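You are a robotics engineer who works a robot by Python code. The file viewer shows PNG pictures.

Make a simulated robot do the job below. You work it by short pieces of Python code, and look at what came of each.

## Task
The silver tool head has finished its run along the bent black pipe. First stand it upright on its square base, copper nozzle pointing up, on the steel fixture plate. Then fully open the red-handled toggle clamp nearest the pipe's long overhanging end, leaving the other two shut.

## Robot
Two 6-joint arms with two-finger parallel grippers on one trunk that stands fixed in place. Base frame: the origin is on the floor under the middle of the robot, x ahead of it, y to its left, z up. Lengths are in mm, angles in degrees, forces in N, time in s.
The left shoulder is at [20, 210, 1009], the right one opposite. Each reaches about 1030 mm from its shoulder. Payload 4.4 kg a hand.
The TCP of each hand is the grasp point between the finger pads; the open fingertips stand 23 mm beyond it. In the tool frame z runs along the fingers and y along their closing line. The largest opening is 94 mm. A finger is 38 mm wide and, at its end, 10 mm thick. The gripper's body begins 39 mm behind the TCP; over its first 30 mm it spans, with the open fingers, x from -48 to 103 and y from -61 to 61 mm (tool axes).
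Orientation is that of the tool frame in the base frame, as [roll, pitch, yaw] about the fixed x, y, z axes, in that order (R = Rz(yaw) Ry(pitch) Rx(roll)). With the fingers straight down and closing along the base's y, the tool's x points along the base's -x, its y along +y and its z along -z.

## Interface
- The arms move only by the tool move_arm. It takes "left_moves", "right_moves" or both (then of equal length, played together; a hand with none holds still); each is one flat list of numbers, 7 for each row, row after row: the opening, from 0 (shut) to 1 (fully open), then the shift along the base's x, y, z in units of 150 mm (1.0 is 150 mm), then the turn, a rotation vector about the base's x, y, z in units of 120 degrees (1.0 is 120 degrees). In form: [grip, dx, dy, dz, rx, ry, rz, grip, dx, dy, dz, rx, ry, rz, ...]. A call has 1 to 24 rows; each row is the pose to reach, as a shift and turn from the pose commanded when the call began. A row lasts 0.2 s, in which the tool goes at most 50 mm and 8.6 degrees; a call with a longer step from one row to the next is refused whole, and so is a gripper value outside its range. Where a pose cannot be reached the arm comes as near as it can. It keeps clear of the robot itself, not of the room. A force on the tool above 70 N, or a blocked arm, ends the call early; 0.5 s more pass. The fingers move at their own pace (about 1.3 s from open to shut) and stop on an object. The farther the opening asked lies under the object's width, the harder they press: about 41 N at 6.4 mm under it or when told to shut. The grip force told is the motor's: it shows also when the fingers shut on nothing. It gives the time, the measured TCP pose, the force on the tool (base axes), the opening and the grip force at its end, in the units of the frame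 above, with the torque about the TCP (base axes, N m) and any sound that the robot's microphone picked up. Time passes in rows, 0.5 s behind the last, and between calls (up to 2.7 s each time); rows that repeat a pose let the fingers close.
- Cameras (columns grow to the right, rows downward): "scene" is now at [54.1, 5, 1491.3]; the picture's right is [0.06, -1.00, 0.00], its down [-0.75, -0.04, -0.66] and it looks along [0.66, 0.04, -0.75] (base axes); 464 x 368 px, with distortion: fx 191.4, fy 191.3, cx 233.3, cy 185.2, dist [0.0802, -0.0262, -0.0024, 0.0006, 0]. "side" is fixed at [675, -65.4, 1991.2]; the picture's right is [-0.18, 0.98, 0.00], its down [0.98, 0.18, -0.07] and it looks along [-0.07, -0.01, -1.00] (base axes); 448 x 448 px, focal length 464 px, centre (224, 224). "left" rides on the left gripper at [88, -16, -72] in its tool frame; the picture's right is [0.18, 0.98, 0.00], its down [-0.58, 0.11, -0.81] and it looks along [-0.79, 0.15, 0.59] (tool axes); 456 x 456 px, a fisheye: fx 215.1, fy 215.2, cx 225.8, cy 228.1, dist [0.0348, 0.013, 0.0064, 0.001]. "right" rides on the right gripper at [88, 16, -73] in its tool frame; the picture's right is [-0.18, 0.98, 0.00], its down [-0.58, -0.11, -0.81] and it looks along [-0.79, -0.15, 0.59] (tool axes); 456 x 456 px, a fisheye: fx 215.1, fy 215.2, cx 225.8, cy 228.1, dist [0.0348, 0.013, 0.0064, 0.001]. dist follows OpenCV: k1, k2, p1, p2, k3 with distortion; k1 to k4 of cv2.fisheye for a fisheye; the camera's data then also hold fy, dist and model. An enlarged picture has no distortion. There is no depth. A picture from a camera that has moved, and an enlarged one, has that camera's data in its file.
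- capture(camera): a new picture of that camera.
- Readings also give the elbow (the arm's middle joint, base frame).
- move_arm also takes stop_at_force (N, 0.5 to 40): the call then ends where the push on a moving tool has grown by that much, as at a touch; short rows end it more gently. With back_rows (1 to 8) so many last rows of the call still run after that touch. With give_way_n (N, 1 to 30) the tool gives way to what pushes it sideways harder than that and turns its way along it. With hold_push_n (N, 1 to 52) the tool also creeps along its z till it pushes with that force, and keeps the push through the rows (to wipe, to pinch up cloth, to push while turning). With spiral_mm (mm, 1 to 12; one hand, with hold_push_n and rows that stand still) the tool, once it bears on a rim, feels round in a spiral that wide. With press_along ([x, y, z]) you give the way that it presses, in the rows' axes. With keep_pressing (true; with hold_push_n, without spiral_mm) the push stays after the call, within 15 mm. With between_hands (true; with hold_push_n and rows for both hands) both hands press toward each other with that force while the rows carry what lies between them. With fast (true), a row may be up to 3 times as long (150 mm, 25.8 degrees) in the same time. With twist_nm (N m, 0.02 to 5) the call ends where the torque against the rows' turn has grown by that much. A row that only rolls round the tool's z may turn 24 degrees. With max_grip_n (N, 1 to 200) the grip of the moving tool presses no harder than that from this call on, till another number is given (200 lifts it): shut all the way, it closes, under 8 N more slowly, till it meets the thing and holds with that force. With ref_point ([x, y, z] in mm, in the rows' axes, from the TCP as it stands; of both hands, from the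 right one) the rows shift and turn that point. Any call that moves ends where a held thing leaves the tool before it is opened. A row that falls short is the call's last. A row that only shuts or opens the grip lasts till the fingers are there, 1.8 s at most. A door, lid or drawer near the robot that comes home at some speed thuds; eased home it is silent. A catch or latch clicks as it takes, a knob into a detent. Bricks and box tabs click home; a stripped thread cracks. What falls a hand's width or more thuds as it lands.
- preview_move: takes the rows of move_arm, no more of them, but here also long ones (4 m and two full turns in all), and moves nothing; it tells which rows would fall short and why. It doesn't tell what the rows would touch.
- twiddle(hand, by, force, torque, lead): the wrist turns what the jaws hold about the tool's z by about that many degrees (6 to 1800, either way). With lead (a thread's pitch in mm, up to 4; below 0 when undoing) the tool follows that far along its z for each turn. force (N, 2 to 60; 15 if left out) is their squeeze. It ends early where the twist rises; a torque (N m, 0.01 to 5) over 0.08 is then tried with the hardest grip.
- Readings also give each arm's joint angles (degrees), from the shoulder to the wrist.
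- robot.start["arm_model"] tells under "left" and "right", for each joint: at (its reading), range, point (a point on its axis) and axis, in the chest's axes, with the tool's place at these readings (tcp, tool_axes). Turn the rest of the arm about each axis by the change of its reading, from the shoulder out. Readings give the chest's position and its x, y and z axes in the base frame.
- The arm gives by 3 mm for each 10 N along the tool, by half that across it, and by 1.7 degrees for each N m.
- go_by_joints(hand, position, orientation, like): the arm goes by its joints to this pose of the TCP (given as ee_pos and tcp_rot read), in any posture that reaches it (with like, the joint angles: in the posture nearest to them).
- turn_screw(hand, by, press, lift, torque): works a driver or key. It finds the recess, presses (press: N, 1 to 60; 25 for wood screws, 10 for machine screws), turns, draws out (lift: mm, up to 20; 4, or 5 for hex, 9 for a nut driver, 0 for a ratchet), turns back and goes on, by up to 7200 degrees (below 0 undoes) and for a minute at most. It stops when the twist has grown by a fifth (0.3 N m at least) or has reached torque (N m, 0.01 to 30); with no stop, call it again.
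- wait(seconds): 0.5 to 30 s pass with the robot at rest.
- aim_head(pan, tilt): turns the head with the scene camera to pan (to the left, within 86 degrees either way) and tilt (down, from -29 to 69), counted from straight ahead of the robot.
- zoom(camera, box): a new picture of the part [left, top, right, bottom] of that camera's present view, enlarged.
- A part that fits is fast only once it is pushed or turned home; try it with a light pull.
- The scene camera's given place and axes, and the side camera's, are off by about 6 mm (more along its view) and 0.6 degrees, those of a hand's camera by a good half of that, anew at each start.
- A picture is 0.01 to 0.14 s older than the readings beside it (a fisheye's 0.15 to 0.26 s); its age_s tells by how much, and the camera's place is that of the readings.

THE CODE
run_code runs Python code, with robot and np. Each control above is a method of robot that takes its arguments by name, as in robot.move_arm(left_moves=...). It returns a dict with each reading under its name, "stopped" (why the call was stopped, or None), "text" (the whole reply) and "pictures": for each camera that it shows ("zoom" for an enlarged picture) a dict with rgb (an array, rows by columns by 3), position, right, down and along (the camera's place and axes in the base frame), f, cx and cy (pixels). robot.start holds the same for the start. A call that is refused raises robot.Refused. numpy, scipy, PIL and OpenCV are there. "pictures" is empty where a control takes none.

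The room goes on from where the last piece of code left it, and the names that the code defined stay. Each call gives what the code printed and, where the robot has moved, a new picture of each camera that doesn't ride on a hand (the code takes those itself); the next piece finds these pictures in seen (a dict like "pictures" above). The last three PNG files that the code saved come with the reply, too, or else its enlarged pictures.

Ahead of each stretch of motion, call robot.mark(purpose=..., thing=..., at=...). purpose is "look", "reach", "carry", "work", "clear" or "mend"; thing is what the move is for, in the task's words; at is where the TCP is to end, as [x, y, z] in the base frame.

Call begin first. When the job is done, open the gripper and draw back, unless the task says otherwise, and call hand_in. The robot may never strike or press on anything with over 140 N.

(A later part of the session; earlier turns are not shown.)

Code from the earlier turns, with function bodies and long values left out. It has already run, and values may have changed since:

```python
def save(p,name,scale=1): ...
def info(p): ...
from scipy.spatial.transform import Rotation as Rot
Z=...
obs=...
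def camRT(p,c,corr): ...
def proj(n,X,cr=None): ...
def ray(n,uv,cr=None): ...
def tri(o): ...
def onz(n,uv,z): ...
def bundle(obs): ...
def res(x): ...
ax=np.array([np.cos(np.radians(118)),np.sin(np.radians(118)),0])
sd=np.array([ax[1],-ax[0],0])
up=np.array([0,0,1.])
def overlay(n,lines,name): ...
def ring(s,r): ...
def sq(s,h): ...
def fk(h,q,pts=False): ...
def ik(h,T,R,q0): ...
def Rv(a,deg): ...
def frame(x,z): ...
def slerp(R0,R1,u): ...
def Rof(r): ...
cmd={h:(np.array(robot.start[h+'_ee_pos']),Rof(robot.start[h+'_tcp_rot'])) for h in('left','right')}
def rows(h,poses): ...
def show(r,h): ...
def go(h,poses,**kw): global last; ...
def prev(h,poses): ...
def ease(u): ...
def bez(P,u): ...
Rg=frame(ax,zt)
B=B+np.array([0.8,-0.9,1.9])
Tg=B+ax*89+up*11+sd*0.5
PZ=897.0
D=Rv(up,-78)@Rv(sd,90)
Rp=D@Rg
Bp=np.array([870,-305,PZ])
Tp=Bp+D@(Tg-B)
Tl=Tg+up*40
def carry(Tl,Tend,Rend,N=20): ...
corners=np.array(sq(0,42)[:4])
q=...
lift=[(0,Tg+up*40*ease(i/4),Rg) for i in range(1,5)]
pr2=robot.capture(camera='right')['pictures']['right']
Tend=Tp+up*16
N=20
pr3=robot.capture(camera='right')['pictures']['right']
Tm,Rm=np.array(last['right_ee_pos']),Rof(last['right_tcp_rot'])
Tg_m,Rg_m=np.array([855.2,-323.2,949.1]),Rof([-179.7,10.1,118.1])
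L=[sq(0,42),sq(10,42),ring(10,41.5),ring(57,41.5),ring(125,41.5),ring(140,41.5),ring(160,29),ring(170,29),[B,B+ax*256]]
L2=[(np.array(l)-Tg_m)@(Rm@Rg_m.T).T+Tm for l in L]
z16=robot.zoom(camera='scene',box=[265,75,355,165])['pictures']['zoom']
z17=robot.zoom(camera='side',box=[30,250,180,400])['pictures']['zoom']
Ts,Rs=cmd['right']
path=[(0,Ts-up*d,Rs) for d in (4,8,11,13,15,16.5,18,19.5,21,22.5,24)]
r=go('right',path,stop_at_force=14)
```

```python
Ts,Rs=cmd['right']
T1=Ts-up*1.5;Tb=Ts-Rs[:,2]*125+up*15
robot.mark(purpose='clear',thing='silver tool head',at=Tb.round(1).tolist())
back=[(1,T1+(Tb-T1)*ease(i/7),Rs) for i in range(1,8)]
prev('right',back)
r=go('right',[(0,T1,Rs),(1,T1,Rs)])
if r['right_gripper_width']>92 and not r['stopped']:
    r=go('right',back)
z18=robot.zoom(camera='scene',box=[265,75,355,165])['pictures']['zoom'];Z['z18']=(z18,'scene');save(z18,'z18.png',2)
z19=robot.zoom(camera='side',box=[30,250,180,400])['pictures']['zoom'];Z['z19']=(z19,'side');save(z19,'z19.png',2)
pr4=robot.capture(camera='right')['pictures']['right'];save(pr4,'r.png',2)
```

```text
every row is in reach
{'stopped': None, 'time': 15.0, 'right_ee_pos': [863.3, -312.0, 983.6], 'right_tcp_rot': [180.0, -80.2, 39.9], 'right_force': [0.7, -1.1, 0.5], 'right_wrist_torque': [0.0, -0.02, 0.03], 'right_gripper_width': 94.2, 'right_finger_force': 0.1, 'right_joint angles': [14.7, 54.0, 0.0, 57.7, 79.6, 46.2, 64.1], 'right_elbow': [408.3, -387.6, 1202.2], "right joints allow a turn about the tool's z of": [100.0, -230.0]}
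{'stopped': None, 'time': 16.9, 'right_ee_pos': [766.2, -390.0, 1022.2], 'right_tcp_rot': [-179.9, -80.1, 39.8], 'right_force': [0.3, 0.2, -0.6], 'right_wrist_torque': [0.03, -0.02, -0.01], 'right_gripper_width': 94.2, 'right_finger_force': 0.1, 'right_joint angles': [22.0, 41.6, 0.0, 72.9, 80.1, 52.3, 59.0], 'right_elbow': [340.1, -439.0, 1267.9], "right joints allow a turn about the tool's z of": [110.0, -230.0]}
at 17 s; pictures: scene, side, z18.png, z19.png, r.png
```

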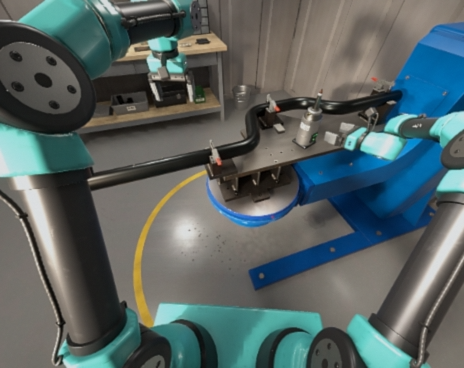

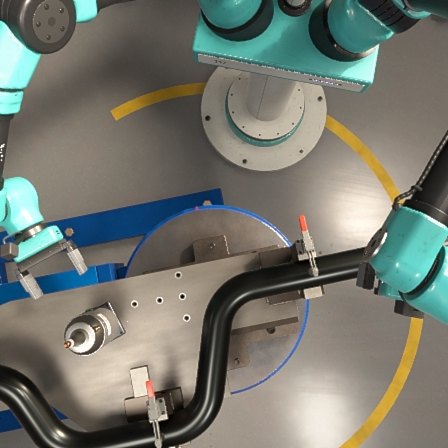

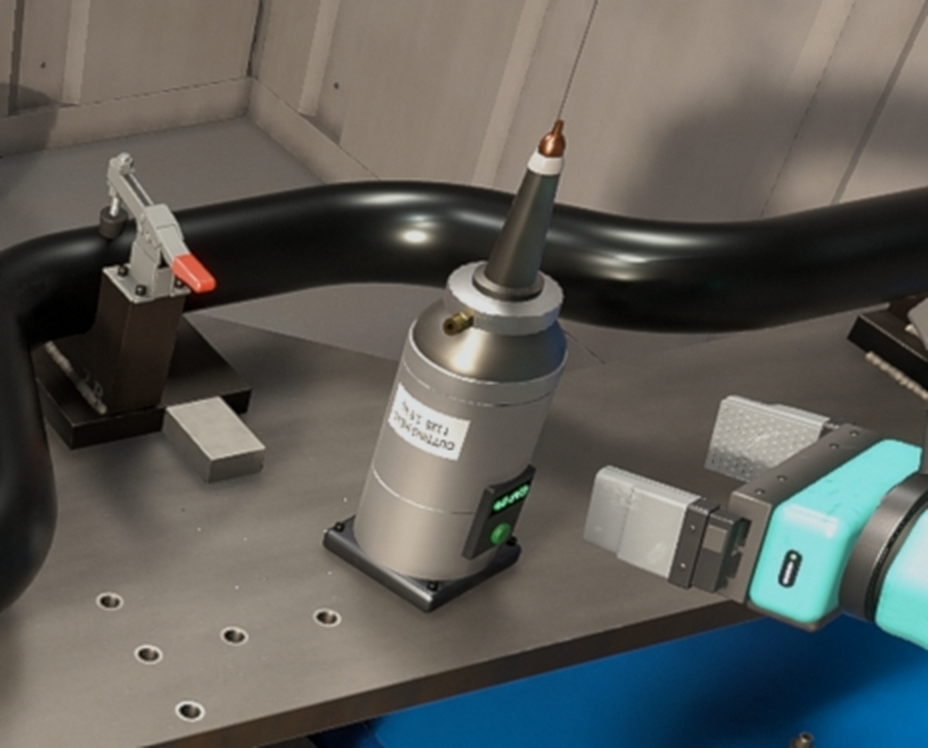

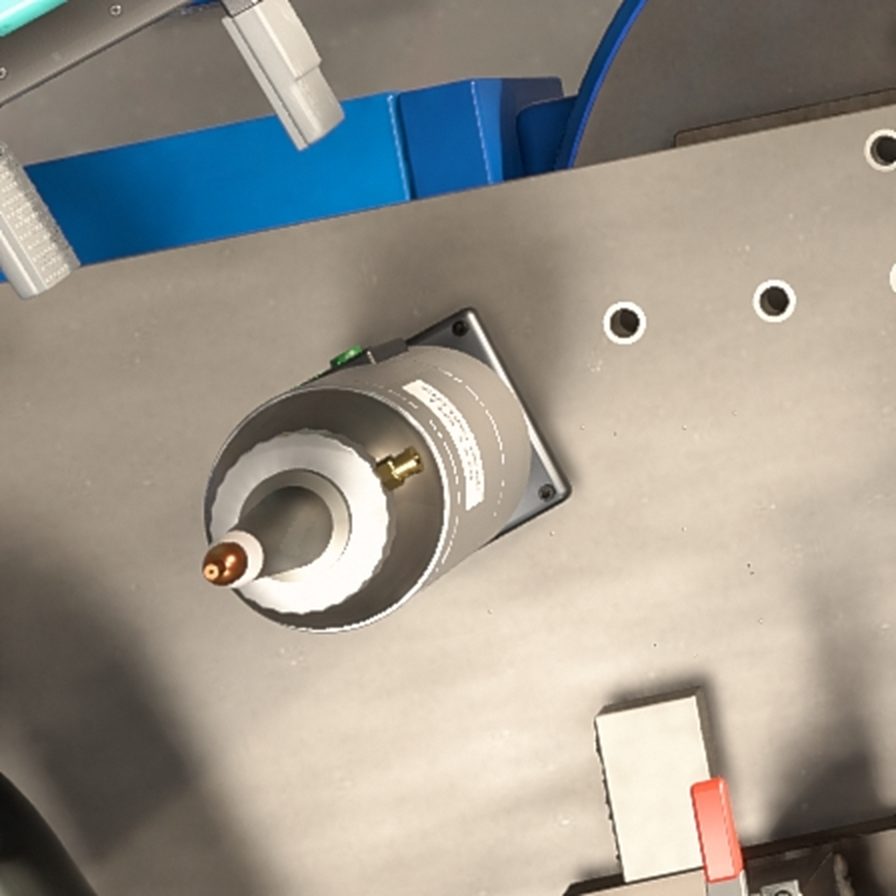

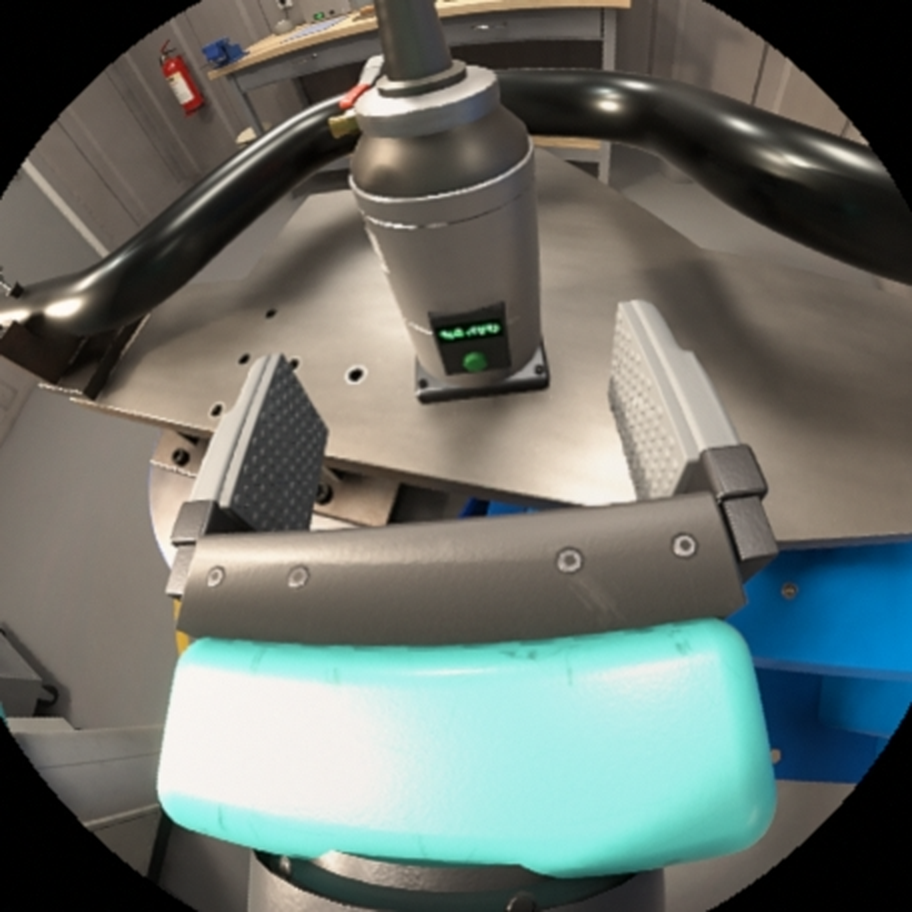

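```python
print('nozzle',tri({'z18':(560,121),'z19':(211,571)}))
for n,c,b in [('z20','right',[0,115,50,185]),('z21','left',[118,15,172,75]),('z22','left',[40,198,86,250])]:
    p=robot.zoom(camera=c,box=b)['pictures']['zoom'];Z[n]=(p,c);save(p,n+'.png',2);print(info(p))
```

```text
nozzle (array([ 872.15128677, -304.62343784, 1154.80438875]), [0.4, 0.4])
{'position': [734.7, -439.4, 1121.0], 'right': [0.6067, -0.7739, -0.1816], 'down': [-0.7553, -0.49, -0.4352], 'along': [0.2479, 0.4012, -0.8818], 'f': 654.3, 'cx': 1131.6, 'cy': 594.1, 'age_s': 0.194}
{'position': [567.0, 205.1, 1307.0], 'right': [-0.1853, 0.9827, 0.0004], 'down': [0.581, 0.1092, 0.8066], 'along': [0.7926, 0.1497, -0.5911], 'f': 672.4, 'cx': 589.8, 'cy': 1031.1, 'age_s': 0.159}
{'position': [567.0, 205.1, 1307.0], 'right': [-0.1853, 0.9827, 0.0004], 'down': [0.581, 0.1092, 0.8066], 'along': [0.7926, 0.1497, -0.5911], 'f': 1228.1, 'cx': 1368.5, 'cy': 258.2, 'age_s': 0.159}
at 17 s; pictures: z20.png, z21.png, z22.png
```

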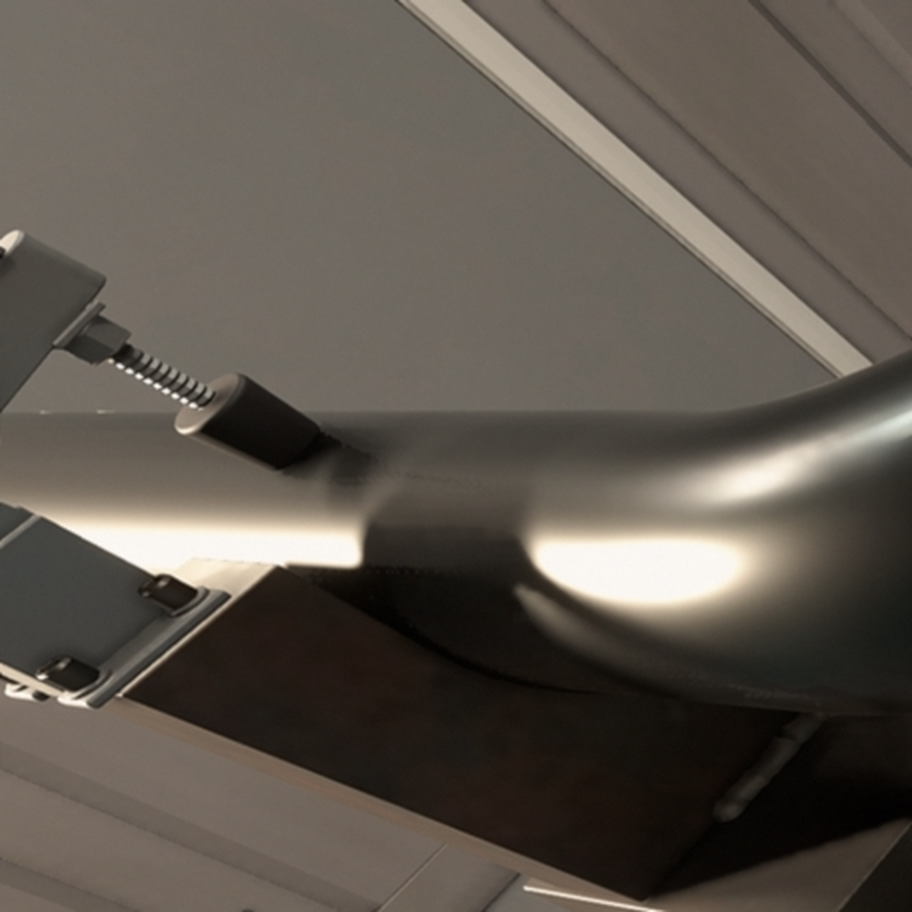

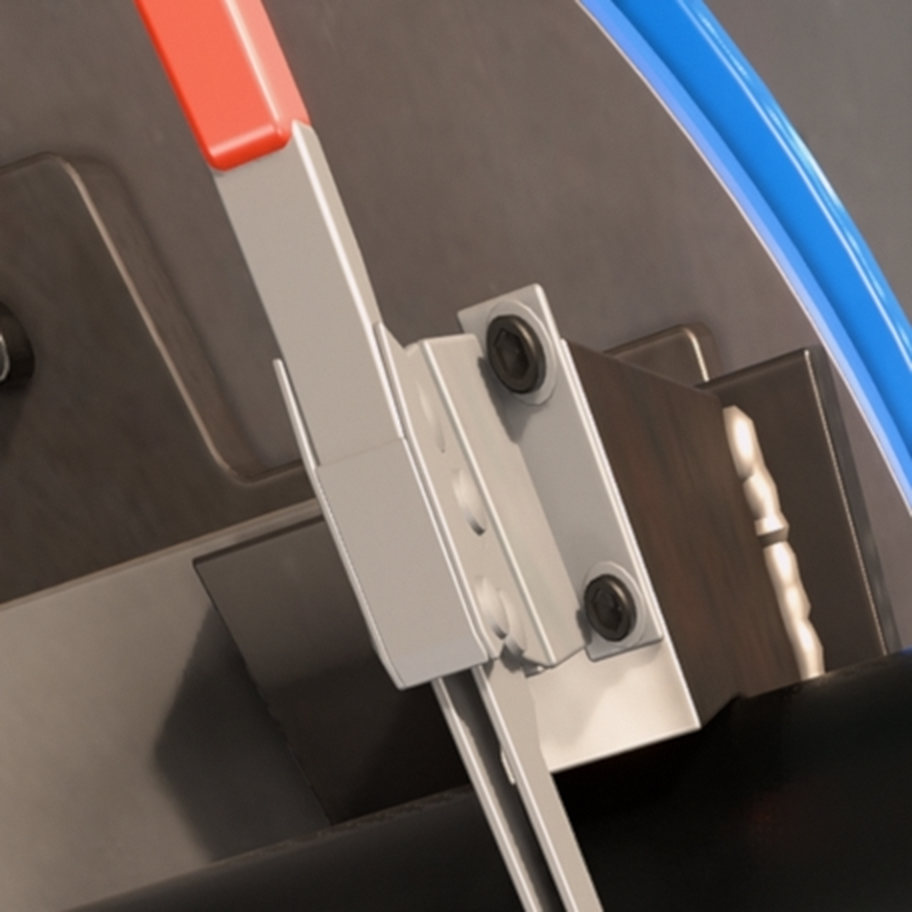

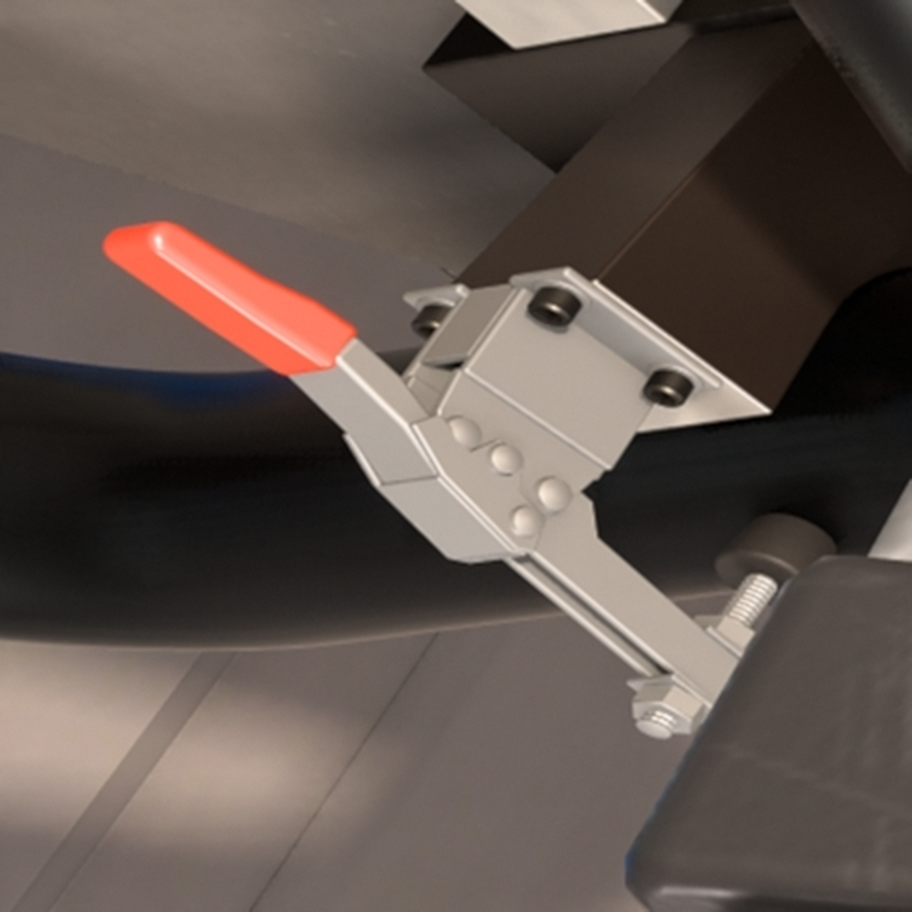

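```python
def onplane(n,uv,P,nrm):
    t,d=ray(n,uv);return t+d*((P-t)@nrm)/(d@nrm)
# target clamp
scr=tri(obs['scr'])[0]
tipA,e=tri({'z2':(337,128),'z7':(494,462),'z6':(583,143)});print('tipA',tipA,e)
redm=(tri(obs['redA'])[0]+tri(obs['redB'])[0])/2;capm=(tri(obs['capA'])[0]+tri(obs['capB'])[0])/2
print(scr,redm,capm,np.degrees(np.arctan2(*(scr-tipA)[1::-1])))
a=np.radians(22.0);cu=np.array([np.cos(a),np.sin(a),0]);cv=np.array([-np.sin(a),np.cos(a),0]);CF=np.array([cu,cv,up]).T
for k,X in dict(tip=tipA,red=redm,cap=capm,b1=tri(obs['bolt1'])[0],b2=tri(obs['bolt2'])[0]).items(): print(k,((X-scr)@CF).round(1))
# middle clamp
scrM,e=tri({'z22':(654,727),'z18':(122,156)});print('scrM',scrM,e)
b1M,e=tri({'z22':(551,311),'z4':(102,111)});b2M,e2=tri({'z22':(665,391),'z4':(79,86)});print((b1M-scrM)@CF,e,(b2M-scrM)@CF,e2)
O=b1M-CF@((tri(obs['bolt1'])[0]-scr)@CF);print(O)
for k,uv,v in [('r1',(464,433),6),('r2',(505,459),7.5),('r3',(526,521),7.5),('r4',(553,494),6),('tiptop',(157,238),5),('tipbot',(168,224),5),('redtop',(330,365),5),('redbot',(356,333),5),('belly',(312,297),5),('neck',(262,276),5),('capback',(438,476),6.5),('capfront',(505,538),6.5),('capend',(529,555),6.5),('scr',(654,727),0),('b2',(665,391),12.5)]:
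    print(k,((onplane('z22',uv,O+cv*v,cv)-O)@CF).round(1))
```

```text
tipA [ 553.38145965   83.34146513 1029.37476161] [0.4, 0.3, 0.6]
[ 659.38381597  126.4099707  1053.72252983] [ 582.90616417   94.46099992 1031.65957579] [ 620.55111161  109.8056439  1043.48556625] 22.111790448224138
tip [-114.4   -0.2  -24.3]
red [-82.9  -1.  -22.1]
cap [-42.2  -0.8 -10.2]
b1 [-64.4  12.7 -48.9]
b2 [-39.7  12.3 -49.2]
scrM [1039.81010299 -117.10515915 1058.90740759] [0.6, 0.6]
[-60.73899288   8.82466506 -52.28383907] [0.4, 0.4] [-36.82315377   9.35777757 -51.91624653] [0.2, 0.2]
[1044.69310957 -119.31245334 1055.5032969 ]
r1 [-61.    6.  -23.5]
r2 [-53.8   7.5 -22.7]
r3 [-45.1   7.5 -14.9]
r4 [-42.9   6.  -22.9]
tiptop [-114.     5.   -23.4]
tipbot [-114.1    5.   -26.4]
redtop [-83.6   5.  -21.1]
redbot [-83.4   5.  -28.6]
belly [-91.8   5.  -29.6]
neck [-99.4   5.  -27.8]
capback [-60.8   6.5 -13.8]
capfront [-45.9   6.5 -10.7]
capend [-40.9   6.5 -10.4]
scr [-1.  0.  2.]
b2 [-40.1  12.5 -48.8]
at 17 s; pictures: none, as the robot has not moved
```

```python
O=scr-cv*0.4
def W(u,w,v=0): return O+cu*u+cv*v+up*w
def Rh(al):
    a=np.radians(al);return frame(-np.sin(a)*cu-np.cos(a)*up,np.cos(a)*cu-np.sin(a)*up)
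for al in (20,30):
    Rc=Rh(al);Tc=W(-90,-22)-Rc@np.array([-13,0,23]);Tpc=Tc-Rc[:,2]*40
    print('al',al,'Tc',Tc.round(1),((Tc-O)@CF).round(1),'tip in tool',((W(-114,-25)-Tc)@Rc).round(1))
    Ts,Rs=cmd['left'];q=robot.start['left_joint angles'];N=14
    path=[(1-0.6*ease(i/N),bez([Ts,Tpc-Rc[:,2]*50+up*70,Tpc],ease(i/N)),slerp(Rs,Rc,ease(i/N))) for i in range(1,N+1)]
    piv=W(-50,-22)
    arc=[(0,piv+Rv(cv,t)@(Tc-piv),Rv(cv,t)@Rc) for t in range(0,91,10)]
    for g,t,R in path+arc:
        q,e=ik('left',t,R,q);P=fk('left',q,True)[2];print(t.round(0),q.round(0),round(e,1),'wrist',P[5].round(0),'elbow',P[3].round(0))
    prev('left',path+arc)
p=robot.zoom(camera='right',box=[0,105,40,160])['pictures']['zoom'];Z['z23']=(p,'right');save(p,'z23.png',2)
```

```text
al 20 Tc [ 551.9   82.6 1027.4] [-116.1   -0.   -26.3] tip in tool [-2.  -0.   1.5]
[ 642.  212. 1228.] [-18.  27.   0.  77. -20.  81.  23.] 0.0 wrist [ 635.  210. 1404.] elbow [ 258.  272. 1409.]
[ 625.  195. 1217.] [-20.  24.   0.  85. -23.  74.  28.] 0.0 wrist [ 607.  191. 1393.] elbow [ 235.  275. 1422.]
[ 605.  175. 1203.] [-23.  21.   0.  94. -27.  66.  35.] 0.0 wrist [ 573.  168. 1377.] elbow [ 211.  279. 1433.]
[ 584.  154. 1187.] [-26.  18.   0. 103. -33.  58.  45.] 0.0 wrist [ 536.  143. 1357.] elbow [ 188.  282. 1442.]
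[ 563.  134. 1170.] [-28.  16.   0. 113. -43.  51.  58.] 0.0 wrist [ 498.  117. 1334.] elbow [ 171.  284. 1448.]
[ 545.  115. 1151.] [-30.  15.   0. 121. -56.  46.  75.] 0.0 wrist [ 463.   93. 1307.] elbow [ 161.  284. 1451.]
[ 530.   98. 1133.] [-31.  15.   0. 129. -72.  44.  93.] 0.0 wrist [ 432.   70. 1278.] elbow [ 159.  282. 1452.]
[ 519.   85. 1115.] [-31.  16.   0. 134. -87.  45. 111.] 0.0 wrist [ 406.   51. 1247.] elbow [ 166.  276. 1451.]
[ 512.   76. 1098.] [ -31.   18.    0.  138. -100.   49.  125.] 0.0 wrist [ 386.   36. 1216.] elbow [ 180.  267. 1447.]
[ 509.   70. 1082.] [ -31.   21.    0.  141. -109.   55.  136.] 0.0 wrist [ 373.   24. 1186.] elbow [ 199.  255. 1441.]
[ 509.   68. 1068.] [ -30.   24.    0.  143. -116.   62.  145.] 0.0 wrist [ 366.   16. 1158.] elbow [ 219.  243. 1433.]
[ 511.   67. 1056.] [ -29.   27.    0.  144. -120.   68.  151.] 0.0 wrist [ 362.   10. 1134.] elbow [ 239.  232. 1424.]
[ 514.   67. 1047.] [ -28.   30.    0.  144. -123.   72.  155.] 0.0 wrist [ 362.    8. 1114.] elbow [ 255.  224. 1415.]
[ 517.   68. 1041.] [ -27.   31.    0.  144. -124.   76.  157.] 0.0 wrist [ 363.    6. 1102.] elbow [ 267.  219. 1409.]
[ 552.   83. 1027.] [ -23.   34.    0.  140. -129.   75.  156.] 0.0 wrist [ 398.   20. 1088.] elbow [ 291.  230. 1393.]
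[ 552.   83. 1039.] [ -24.   29.    0.  138. -120.   62.  149.] 0.0 wrist [ 410.   25. 1127.] elbow [ 262.  241. 1411.]
[ 554.   83. 1050.] [ -26.   26.    0.  135. -108.   52.  138.] 0.0 wrist [ 428.   33. 1164.] elbow [ 240.  249. 1423.]
[ 558.   85. 1061.] [-27.  24.   0. 131. -91.  45. 123.] 0.0 wrist [ 453.   42. 1197.] elbow [ 226.  252. 1429.]
[ 564.   87. 1071.] [-28.  24.   0. 125. -70.  42. 104.] 0.0 wrist [ 482.   54. 1224.] elbow [ 221.  250. 1432.]
[ 571.   90. 1080.] [-28.  25.   0. 117. -49.  45.  85.] 0.0 wrist [ 514.   67. 1246.] elbow [ 226.  245. 1430.]
[ 579.   94. 1087.] [-27.  27.   0. 108. -33.  52.  70.] 0.0 wrist [ 550.   82. 1261.] elbow [ 241.  240. 1423.]
[ 588.   97. 1092.] [-25.  30.   0.  99. -21.  62.  59.] 0.0 wrist [ 588.   97. 1269.] elbow [ 262.  235. 1411.]
[ 599.  101. 1096.] [-23.  33.   0.  90. -12.  72.  52.] 0.0 wrist [ 627.  113. 1270.] elbow [ 287.  231. 1395.]
[ 609.  106. 1098.] [-20.  37.   0.  82.  -5.  83.  47.] 0.0 wrist [ 665.  128. 1264.] elbow [ 315.  227. 1374.]
every row is in reach
al 30 Tc [ 551.6   82.4 1032. ] [-116.4   -0.   -21.8] tip in tool [ 1.6 -0.   3.7]
[ 643.  212. 1229.] [-18.  27.   0.  76. -20.  82.  23.] 0.0 wrist [ 637.  210. 1406.] elbow [ 259.  271. 1409.]
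[ 626.  195. 1220.] [-20.  25.   0.  84. -22.  76.  28.] 0.0 wrist [ 610.  192. 1396.] elbow [ 238.  274. 1420.]
[ 606.  176. 1208.] [-23.  22.   0.  92. -26.  69.  34.] 0.0 wrist [ 579.  170. 1383.] elbow [ 215.  277. 1431.]
[ 586.  155. 1194.] [-26.  19.   0. 100. -31.  61.  43.] 0.0 wrist [ 545.  145. 1366.] elbow [ 193.  279. 1440.]
[ 566.  135. 1179.] [-28.  17.   0. 109. -38.  55.  54.] 0.0 wrist [ 510.  121. 1346.] elbow [ 176.  281. 1447.]
[ 548.  116. 1162.] [-31.  16.   0. 117. -48.  49.  67.] 0.0 wrist [ 477.   97. 1323.] elbow [ 164.  281. 1451.]
[ 533.  100. 1145.] [-32.  15.   0. 124. -60.  46.  83.] 0.0 wrist [ 448.   75. 1298.] elbow [ 159.  279. 1452.]
[ 522.   87. 1128.] [-33.  16.   0. 130. -73.  45.  98.] 0.0 wrist [ 423.   57. 1271.] elbow [ 161.  276. 1452.]
[ 516.   78. 1111.] [-33.  17.   0. 134. -86.  46. 113.] 0.0 wrist [ 405.   41. 1244.] elbow [ 170.  269. 1450.]
[ 512.   72. 1095.] [-32.  19.   0. 137. -96.  49. 125.] 0.0 wrist [ 391.   30. 1217.] elbow [ 183.  261. 1447.]
[ 512.   69. 1081.] [ -31.   21.    0.  139. -104.   53.  135.] 0.0 wrist [ 383.   22. 1192.] elbow [ 199.  253. 1441.]
[ 514.   68. 1068.] [ -30.   24.    0.  141. -110.   57.  141.] 0.0 wrist [ 379.   16. 1170.] elbow [ 215.  245. 1435.]
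[ 517.   69. 1059.] [ -29.   26.    0.  141. -114.   61.  146.] 0.0 wrist [ 377.   14. 1152.] elbow [ 229.  238. 1429.]
[ 519.   69. 1052.] [ -29.   27.    0.  142. -116.   64.  149.] 0.0 wrist [ 377.   12. 1140.] elbow [ 239.  234. 1424.]
[ 552.   82. 1032.] [ -24.   30.    0.  139. -121.   63.  150.] 0.0 wrist [ 409.   25. 1120.] elbow [ 267.  239. 1408.]
[ 553.   83. 1043.] [ -25.   27.    0.  136. -109.   52.  139.] 0.0 wrist [ 427.   32. 1157.] elbow [ 244.  248. 1420.]
[ 555.   84. 1055.] [-27.  25.   0. 132. -93.  45. 125.] 0.0 wrist [ 450.   41. 1190.] elbow [ 228.  251. 1428.]
[ 560.   86. 1065.] [-28.  24.   0. 126. -72.  42. 106.] 0.0 wrist [ 478.   53. 1218.] elbow [ 222.  249. 1431.]
[ 566.   88. 1075.] [-29.  25.   0. 118. -50.  45.  86.] 0.0 wrist [ 510.   66. 1241.] elbow [ 226.  244. 1430.]
[ 574.   91. 1083.] [-28.  27.   0. 109. -33.  52.  71.] 0.0 wrist [ 545.   80. 1257.] elbow [ 239.  240. 1424.]
[ 583.   95. 1089.] [-26.  29.   0. 100. -21.  61.  59.] 0.0 wrist [ 583.   95. 1266.] elbow [ 259.  236. 1413.]
[ 592.   99. 1094.] [-23.  33.   0.  92. -12.  71.  52.] 0.0 wrist [ 621.  110. 1269.] elbow [ 283.  231. 1397.]
[ 603.  103. 1097.] [-21.  36.   0.  83.  -4.  82.  47.] 0.0 wrist [ 659.  126. 1264.] elbow [ 311.  227. 1378.]
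[ 613.  107. 1098.] [-18.  41.   0.  75.   2.  93.  45.] 0.0 wrist [ 695.  140. 1251.] elbow [ 340.  223. 1353.]
every row is in reach
at 17 s; pictures: scene, side, z23.png
```

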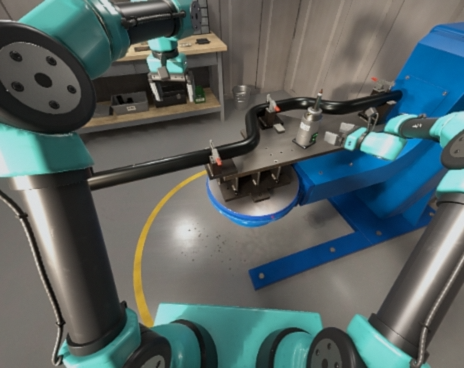

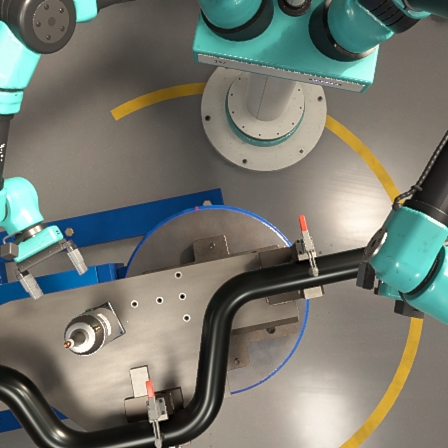

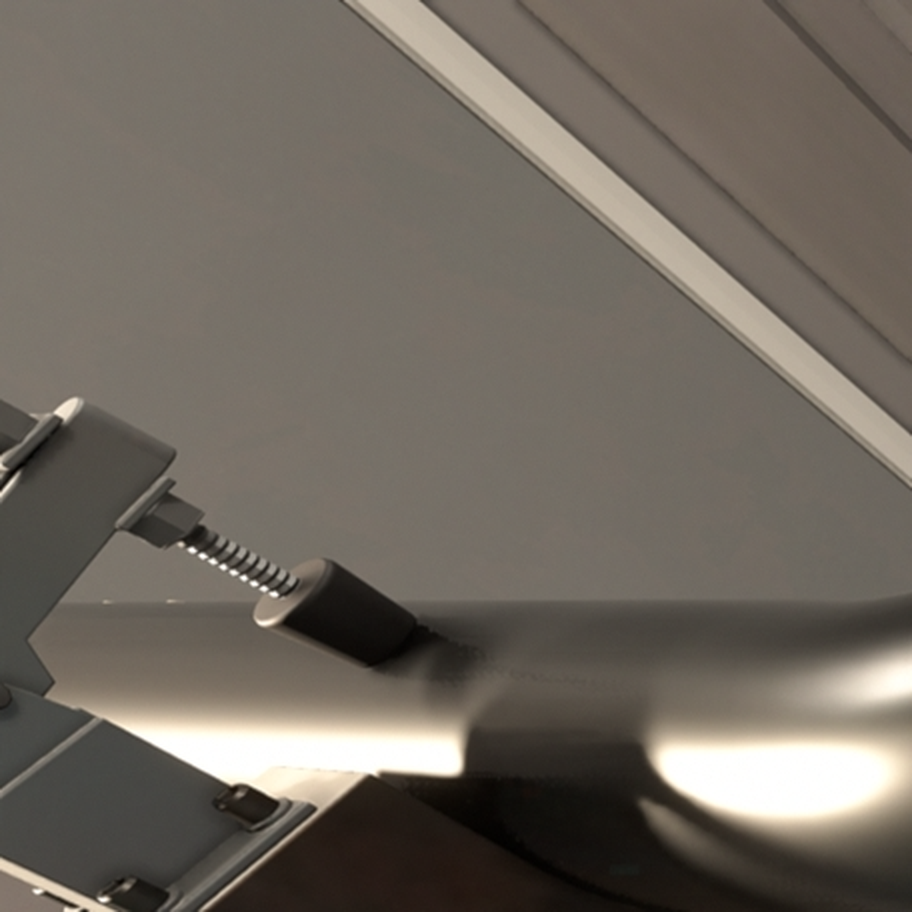

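```python
al=28;Rc=Rh(al);Tc=W(-90,-24)-Rc@np.array([-13,0,23]);Tpc=Tc-Rc[:,2]*35
Ts,Rs=cmd['left'];N=14
path=[(1-0.62*ease(i/N),bez([Ts,Tpc-Rc[:,2]*40+up*70,Tpc],ease(i/N)),slerp(Rs,Rc,ease(i/N))) for i in range(1,N+1)]
robot.mark(purpose='reach',thing="red-handled toggle clamp nearest the pipe's long overhanging end",at=Tc.round(1).tolist())
r=go('left',path)
def zm(n,c,b,lines=None):
    p=robot.zoom(camera=c,box=b)['pictures']['zoom'];Z[n]=(p,c);overlay(n,lines or [],n+'.png')
prof=[(-114,-23.4),(-83.6,-21.1),(-83.4,-28.6),(-91.8,-29.6),(-99.4,-27.8),(-114,-26.4),(-114,-23.4)]
HL=[[W(u,w,v) for u,w in prof] for v in(-5.5,5.5)]
pl=robot.capture(camera='left')['pictures']['left'];save(pl,'l.png',2)
zm('z24','left',[160,90,300,230],HL)
zm('z25','side',[250,170,360,280],HL)
```

```text
{'stopped': None, 'time': 20.3, 'left_ee_pos': [522.1, 70.2, 1045.3], 'left_tcp_rot': [-179.2, 62.3, -157.7], 'left_force': [0.5, -0.5, 0.1], 'left_wrist_torque': [0.0, 0.01, 0.0], 'left_gripper_width': 34.8, 'left_finger_force': 0.1, 'left_joint angles': [-27.6, 28.2, 0.0, 142.1, -119.7, 66.0, 151.9], 'left_elbow': [246.8, 229.2, 1416.1], "left joints allow a turn about the tool's z of": [320.0, -20.0]}
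at 20 s; pictures: scene, side, l.png, z24.png, z25.png
```

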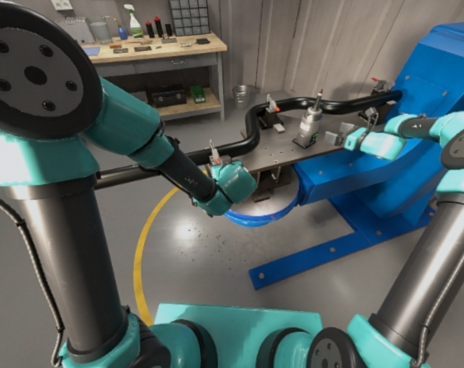

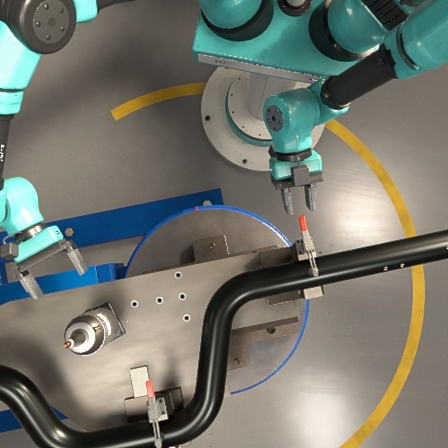

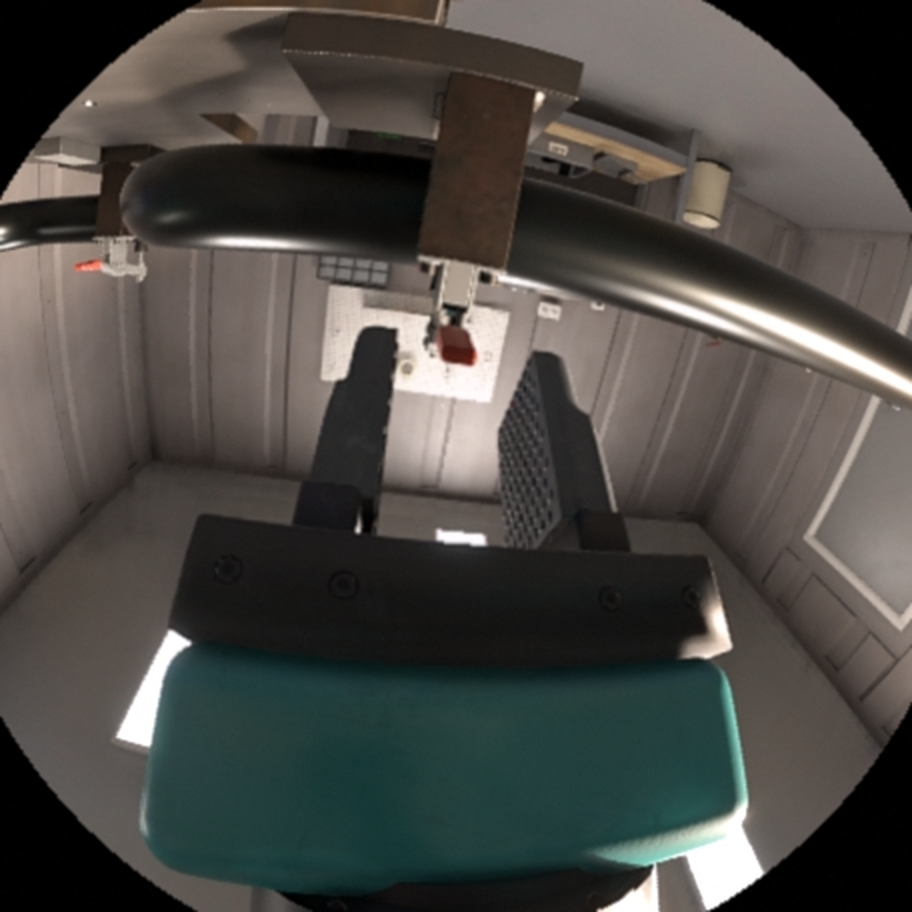

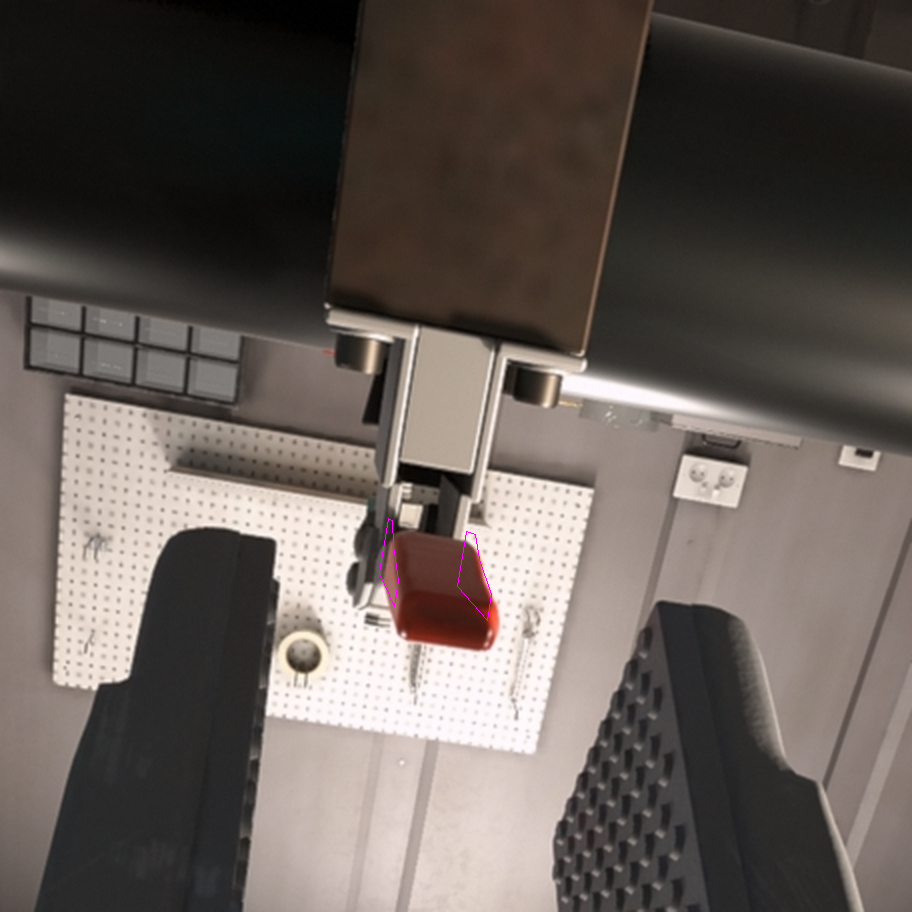

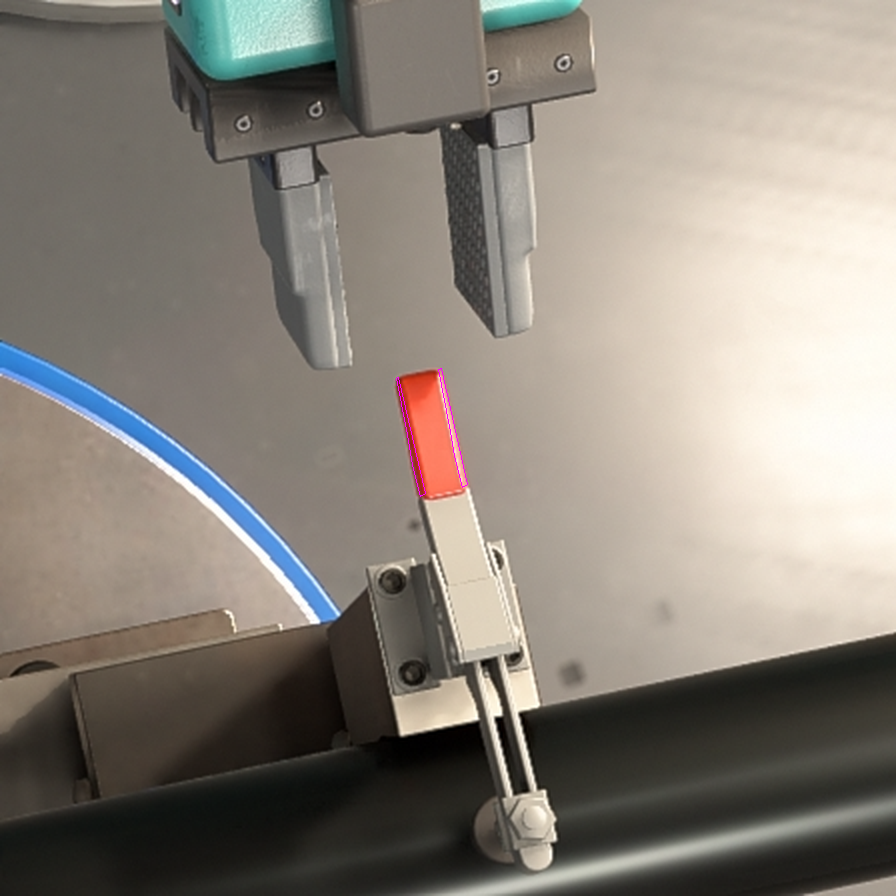

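```python
Tm,Rm=np.array(last['left_ee_pos']),Rof(last['left_tcp_rot'])
for uv in [(275,540),(658,603)]:
    t,d=ray('z24',uv);t=(t-Tm)@Rm;d=d@Rm;print('finger',t+d*(23-t[2])/d[2])
X=onplane('z24',(448,625),W(-114,0),cu);print('tip',(X-O)@CF,(X-Tm)@Rm,'tcp err',(Tm-cmd['left'][0])@CF)
O=O+up*2+cv*0.3
Tc=W(-90,-24)-Rc@np.array([-13,0,23])
Ts,Rs=cmd['left']
robot.mark(purpose='reach',thing="red-handled toggle clamp nearest the pipe's long overhanging end",at=Tc.round(1).tolist())
r=go('left',[(0.38-0.02*i,Ts+(Tc-Ts)*ease(i/4),Rc) for i in range(1,5)])
if not r['stopped'] and np.linalg.norm(r['left_force'])<5:
    r=go('left',[(0,Tc,Rc)])
print((np.array(r['left_ee_pos'])-O)@CF,(Tc-O)@CF)
zm('z26','left',[160,90,300,230])
zm('z27','side',[265,190,355,280])
zm('z28','scene',[190,125,245,180])
```

```text
finger [ 15.00031537 -18.98775225  23.        ]
finger [14.46543528 19.25334921 23.        ]
tip [-114.            1.0574733   -22.18967285] [-3.77823716  1.68106593 36.79341609] tcp err [-1.02987259 -0.28955467 -0.17356176]
{'stopped': None, 'time': 21.7, 'left_ee_pos': [551.5, 82.8, 1031.1], 'left_tcp_rot': [-179.6, 61.9, -157.5], 'left_force': [0.4, -0.5, -0.2], 'left_wrist_torque': [-0.01, -0.02, -0.01], 'left_gripper_width': 27.7, 'left_finger_force': 0.2, 'left_joint angles': [-23.5, 30.6, 0.0, 139.1, -123.0, 64.9, 151.4], 'left_elbow': [268.0, 238.3, 1406.3], "left joints allow a turn about the tool's z of": [320.0, -20.0]}
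{'stopped': None, 'time': 22.5, 'left_ee_pos': [550.7, 84.0, 1032.1], 'left_tcp_rot': [-179.7, 61.8, -157.4], 'left_force': [-2.7, 5.7, 1.7], 'left_mean force': [-1.25, 3.16, 0.96], 'left_wrist_torque': [0.02, 0.41, 0.16], 'left_gripper_width': 11.8, 'left_finger_force': 40.7, 'left_joint angles': [-23.5, 30.4, 0.0, 139.2, -122.8, 64.9, 151.2], 'left_elbow': [269.7, 238.8, 1405.5], "left joints allow a turn about the tool's z of": [320.0, -20.0]}
[-116.65693407    1.49183395  -23.62252983] [-116.41092495   -0.          -24.68047276]
at 23 s; pictures: scene, side, z26.png, z27.png, z28.png
```

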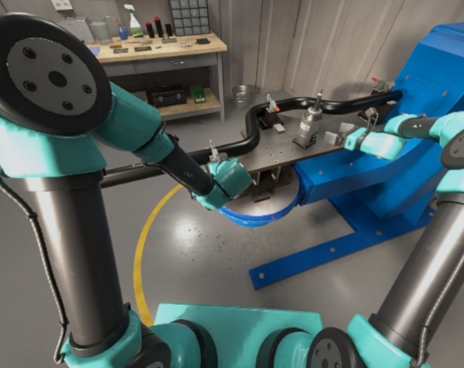

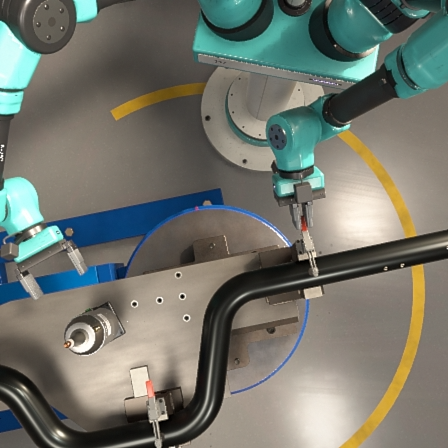

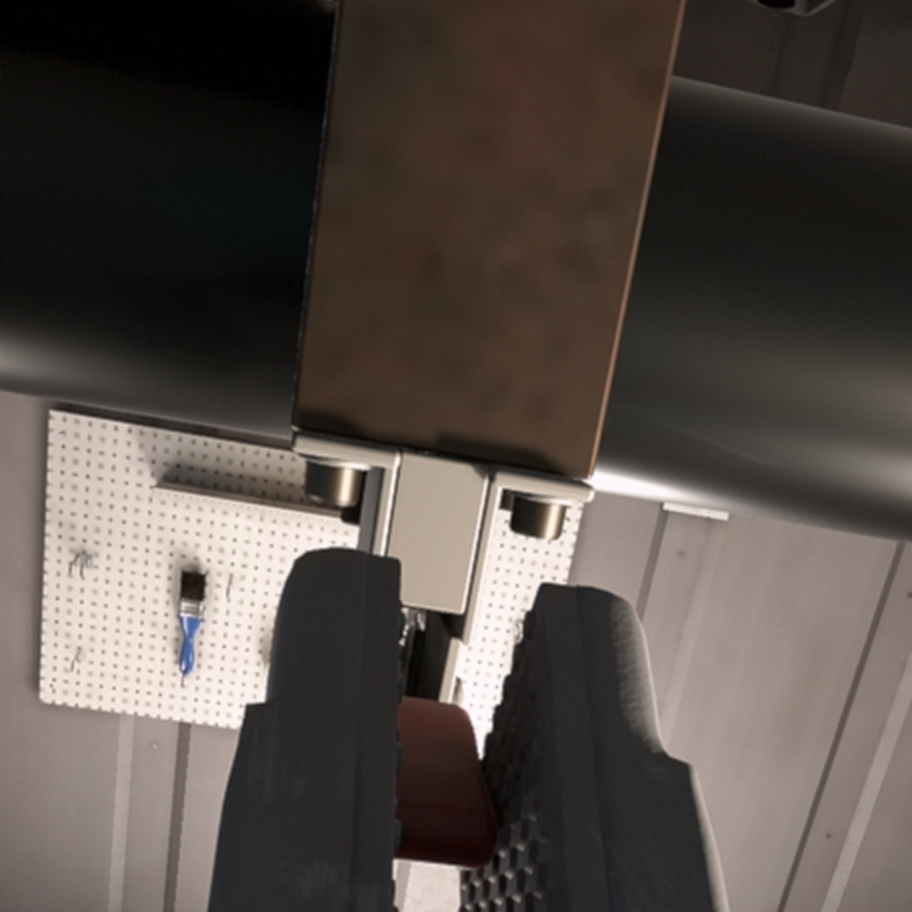

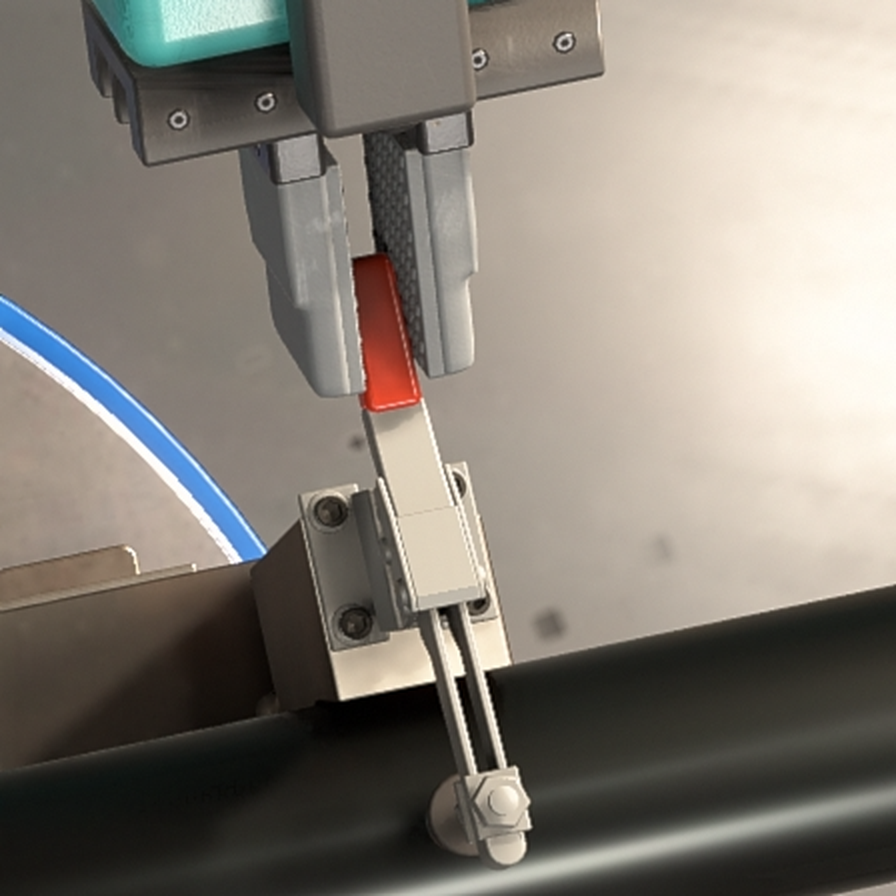

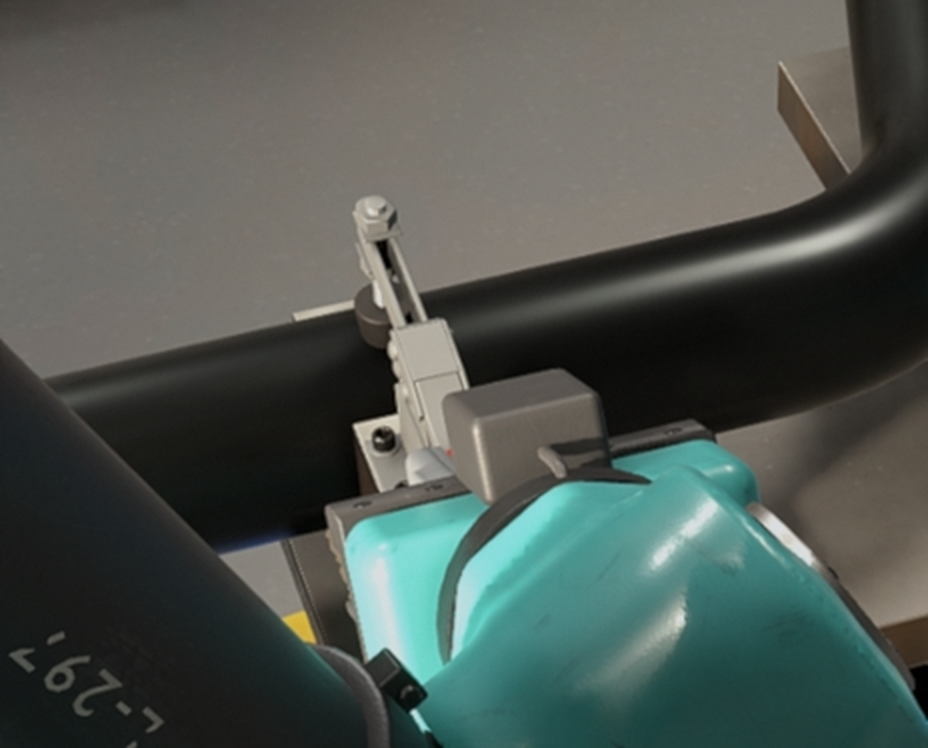

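```python
Tc1=Tc+cv*1.5+up*0.7
piv=W(-50,-21)
def arcpose(t,piv): return (0,piv+Rv(cv,t)@(Tc1-piv),Rv(cv,t)@Rc)
robot.mark(purpose='work',thing="red-handled toggle clamp nearest the pipe's long overhanging end",at=arcpose(30,piv)[1].round(1).tolist())
r=go('left',[arcpose(t,piv) for t in (2,5,9,13,17,21,25,28,30)],stop_at_force=40)
def rep(r):
    Tm,Rm=np.array(r['left_ee_pos']),Rof(r['left_tcp_rot'])
    print('tcp uvw',((Tm-O)@CF).round(1),'cmd',((cmd['left'][0]-O)@CF).round(1),'turn',(np.degrees(Rot.from_matrix(Rm@Rc.T).as_rotvec())@CF).round(1),'F',(np.array(r['left_force'])@CF).round(1),'M',(np.array(r['left_wrist_torque'])@CF).round(2))
    print([l for l in r['text'].split('\n') if not l.startswith(('left','right','chest','head','time'))])
rep(r)
zm('z29','left',[160,90,300,230])
zm('z30','side',[265,190,355,280])
zm('z31','right',[0,100,40,160])
```

```text
{'stopped': None, 'time': 24.8, 'left_ee_pos': [558.6, 86.1, 1062.6], 'left_tcp_rot': [179.9, 31.2, -157.8], 'left_force': [3.9, 3.4, -12.8], 'left_wrist_torque': [-0.13, 0.38, -0.05], 'left_gripper_width': 11.9, 'left_finger_force': 40.9, 'left_joint angles': [-27.8, 24.1, 0.0, 127.1, -74.5, 42.1, 108.6], 'left_elbow': [222.3, 251.0, 1428.7], "left joints allow a turn about the tool's z of": [280.0, -60.0]}
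tcp uvw [-108.5    0.5    6.9] cmd [-109.     1.5    9.6] turn [ 0.  30.8  0.3] F [  4.9   1.7 -12.8] M [ 0.02  0.4  -0.05]
[]
at 25 s; pictures: scene, side, z29.png, z30.png, z31.png
```

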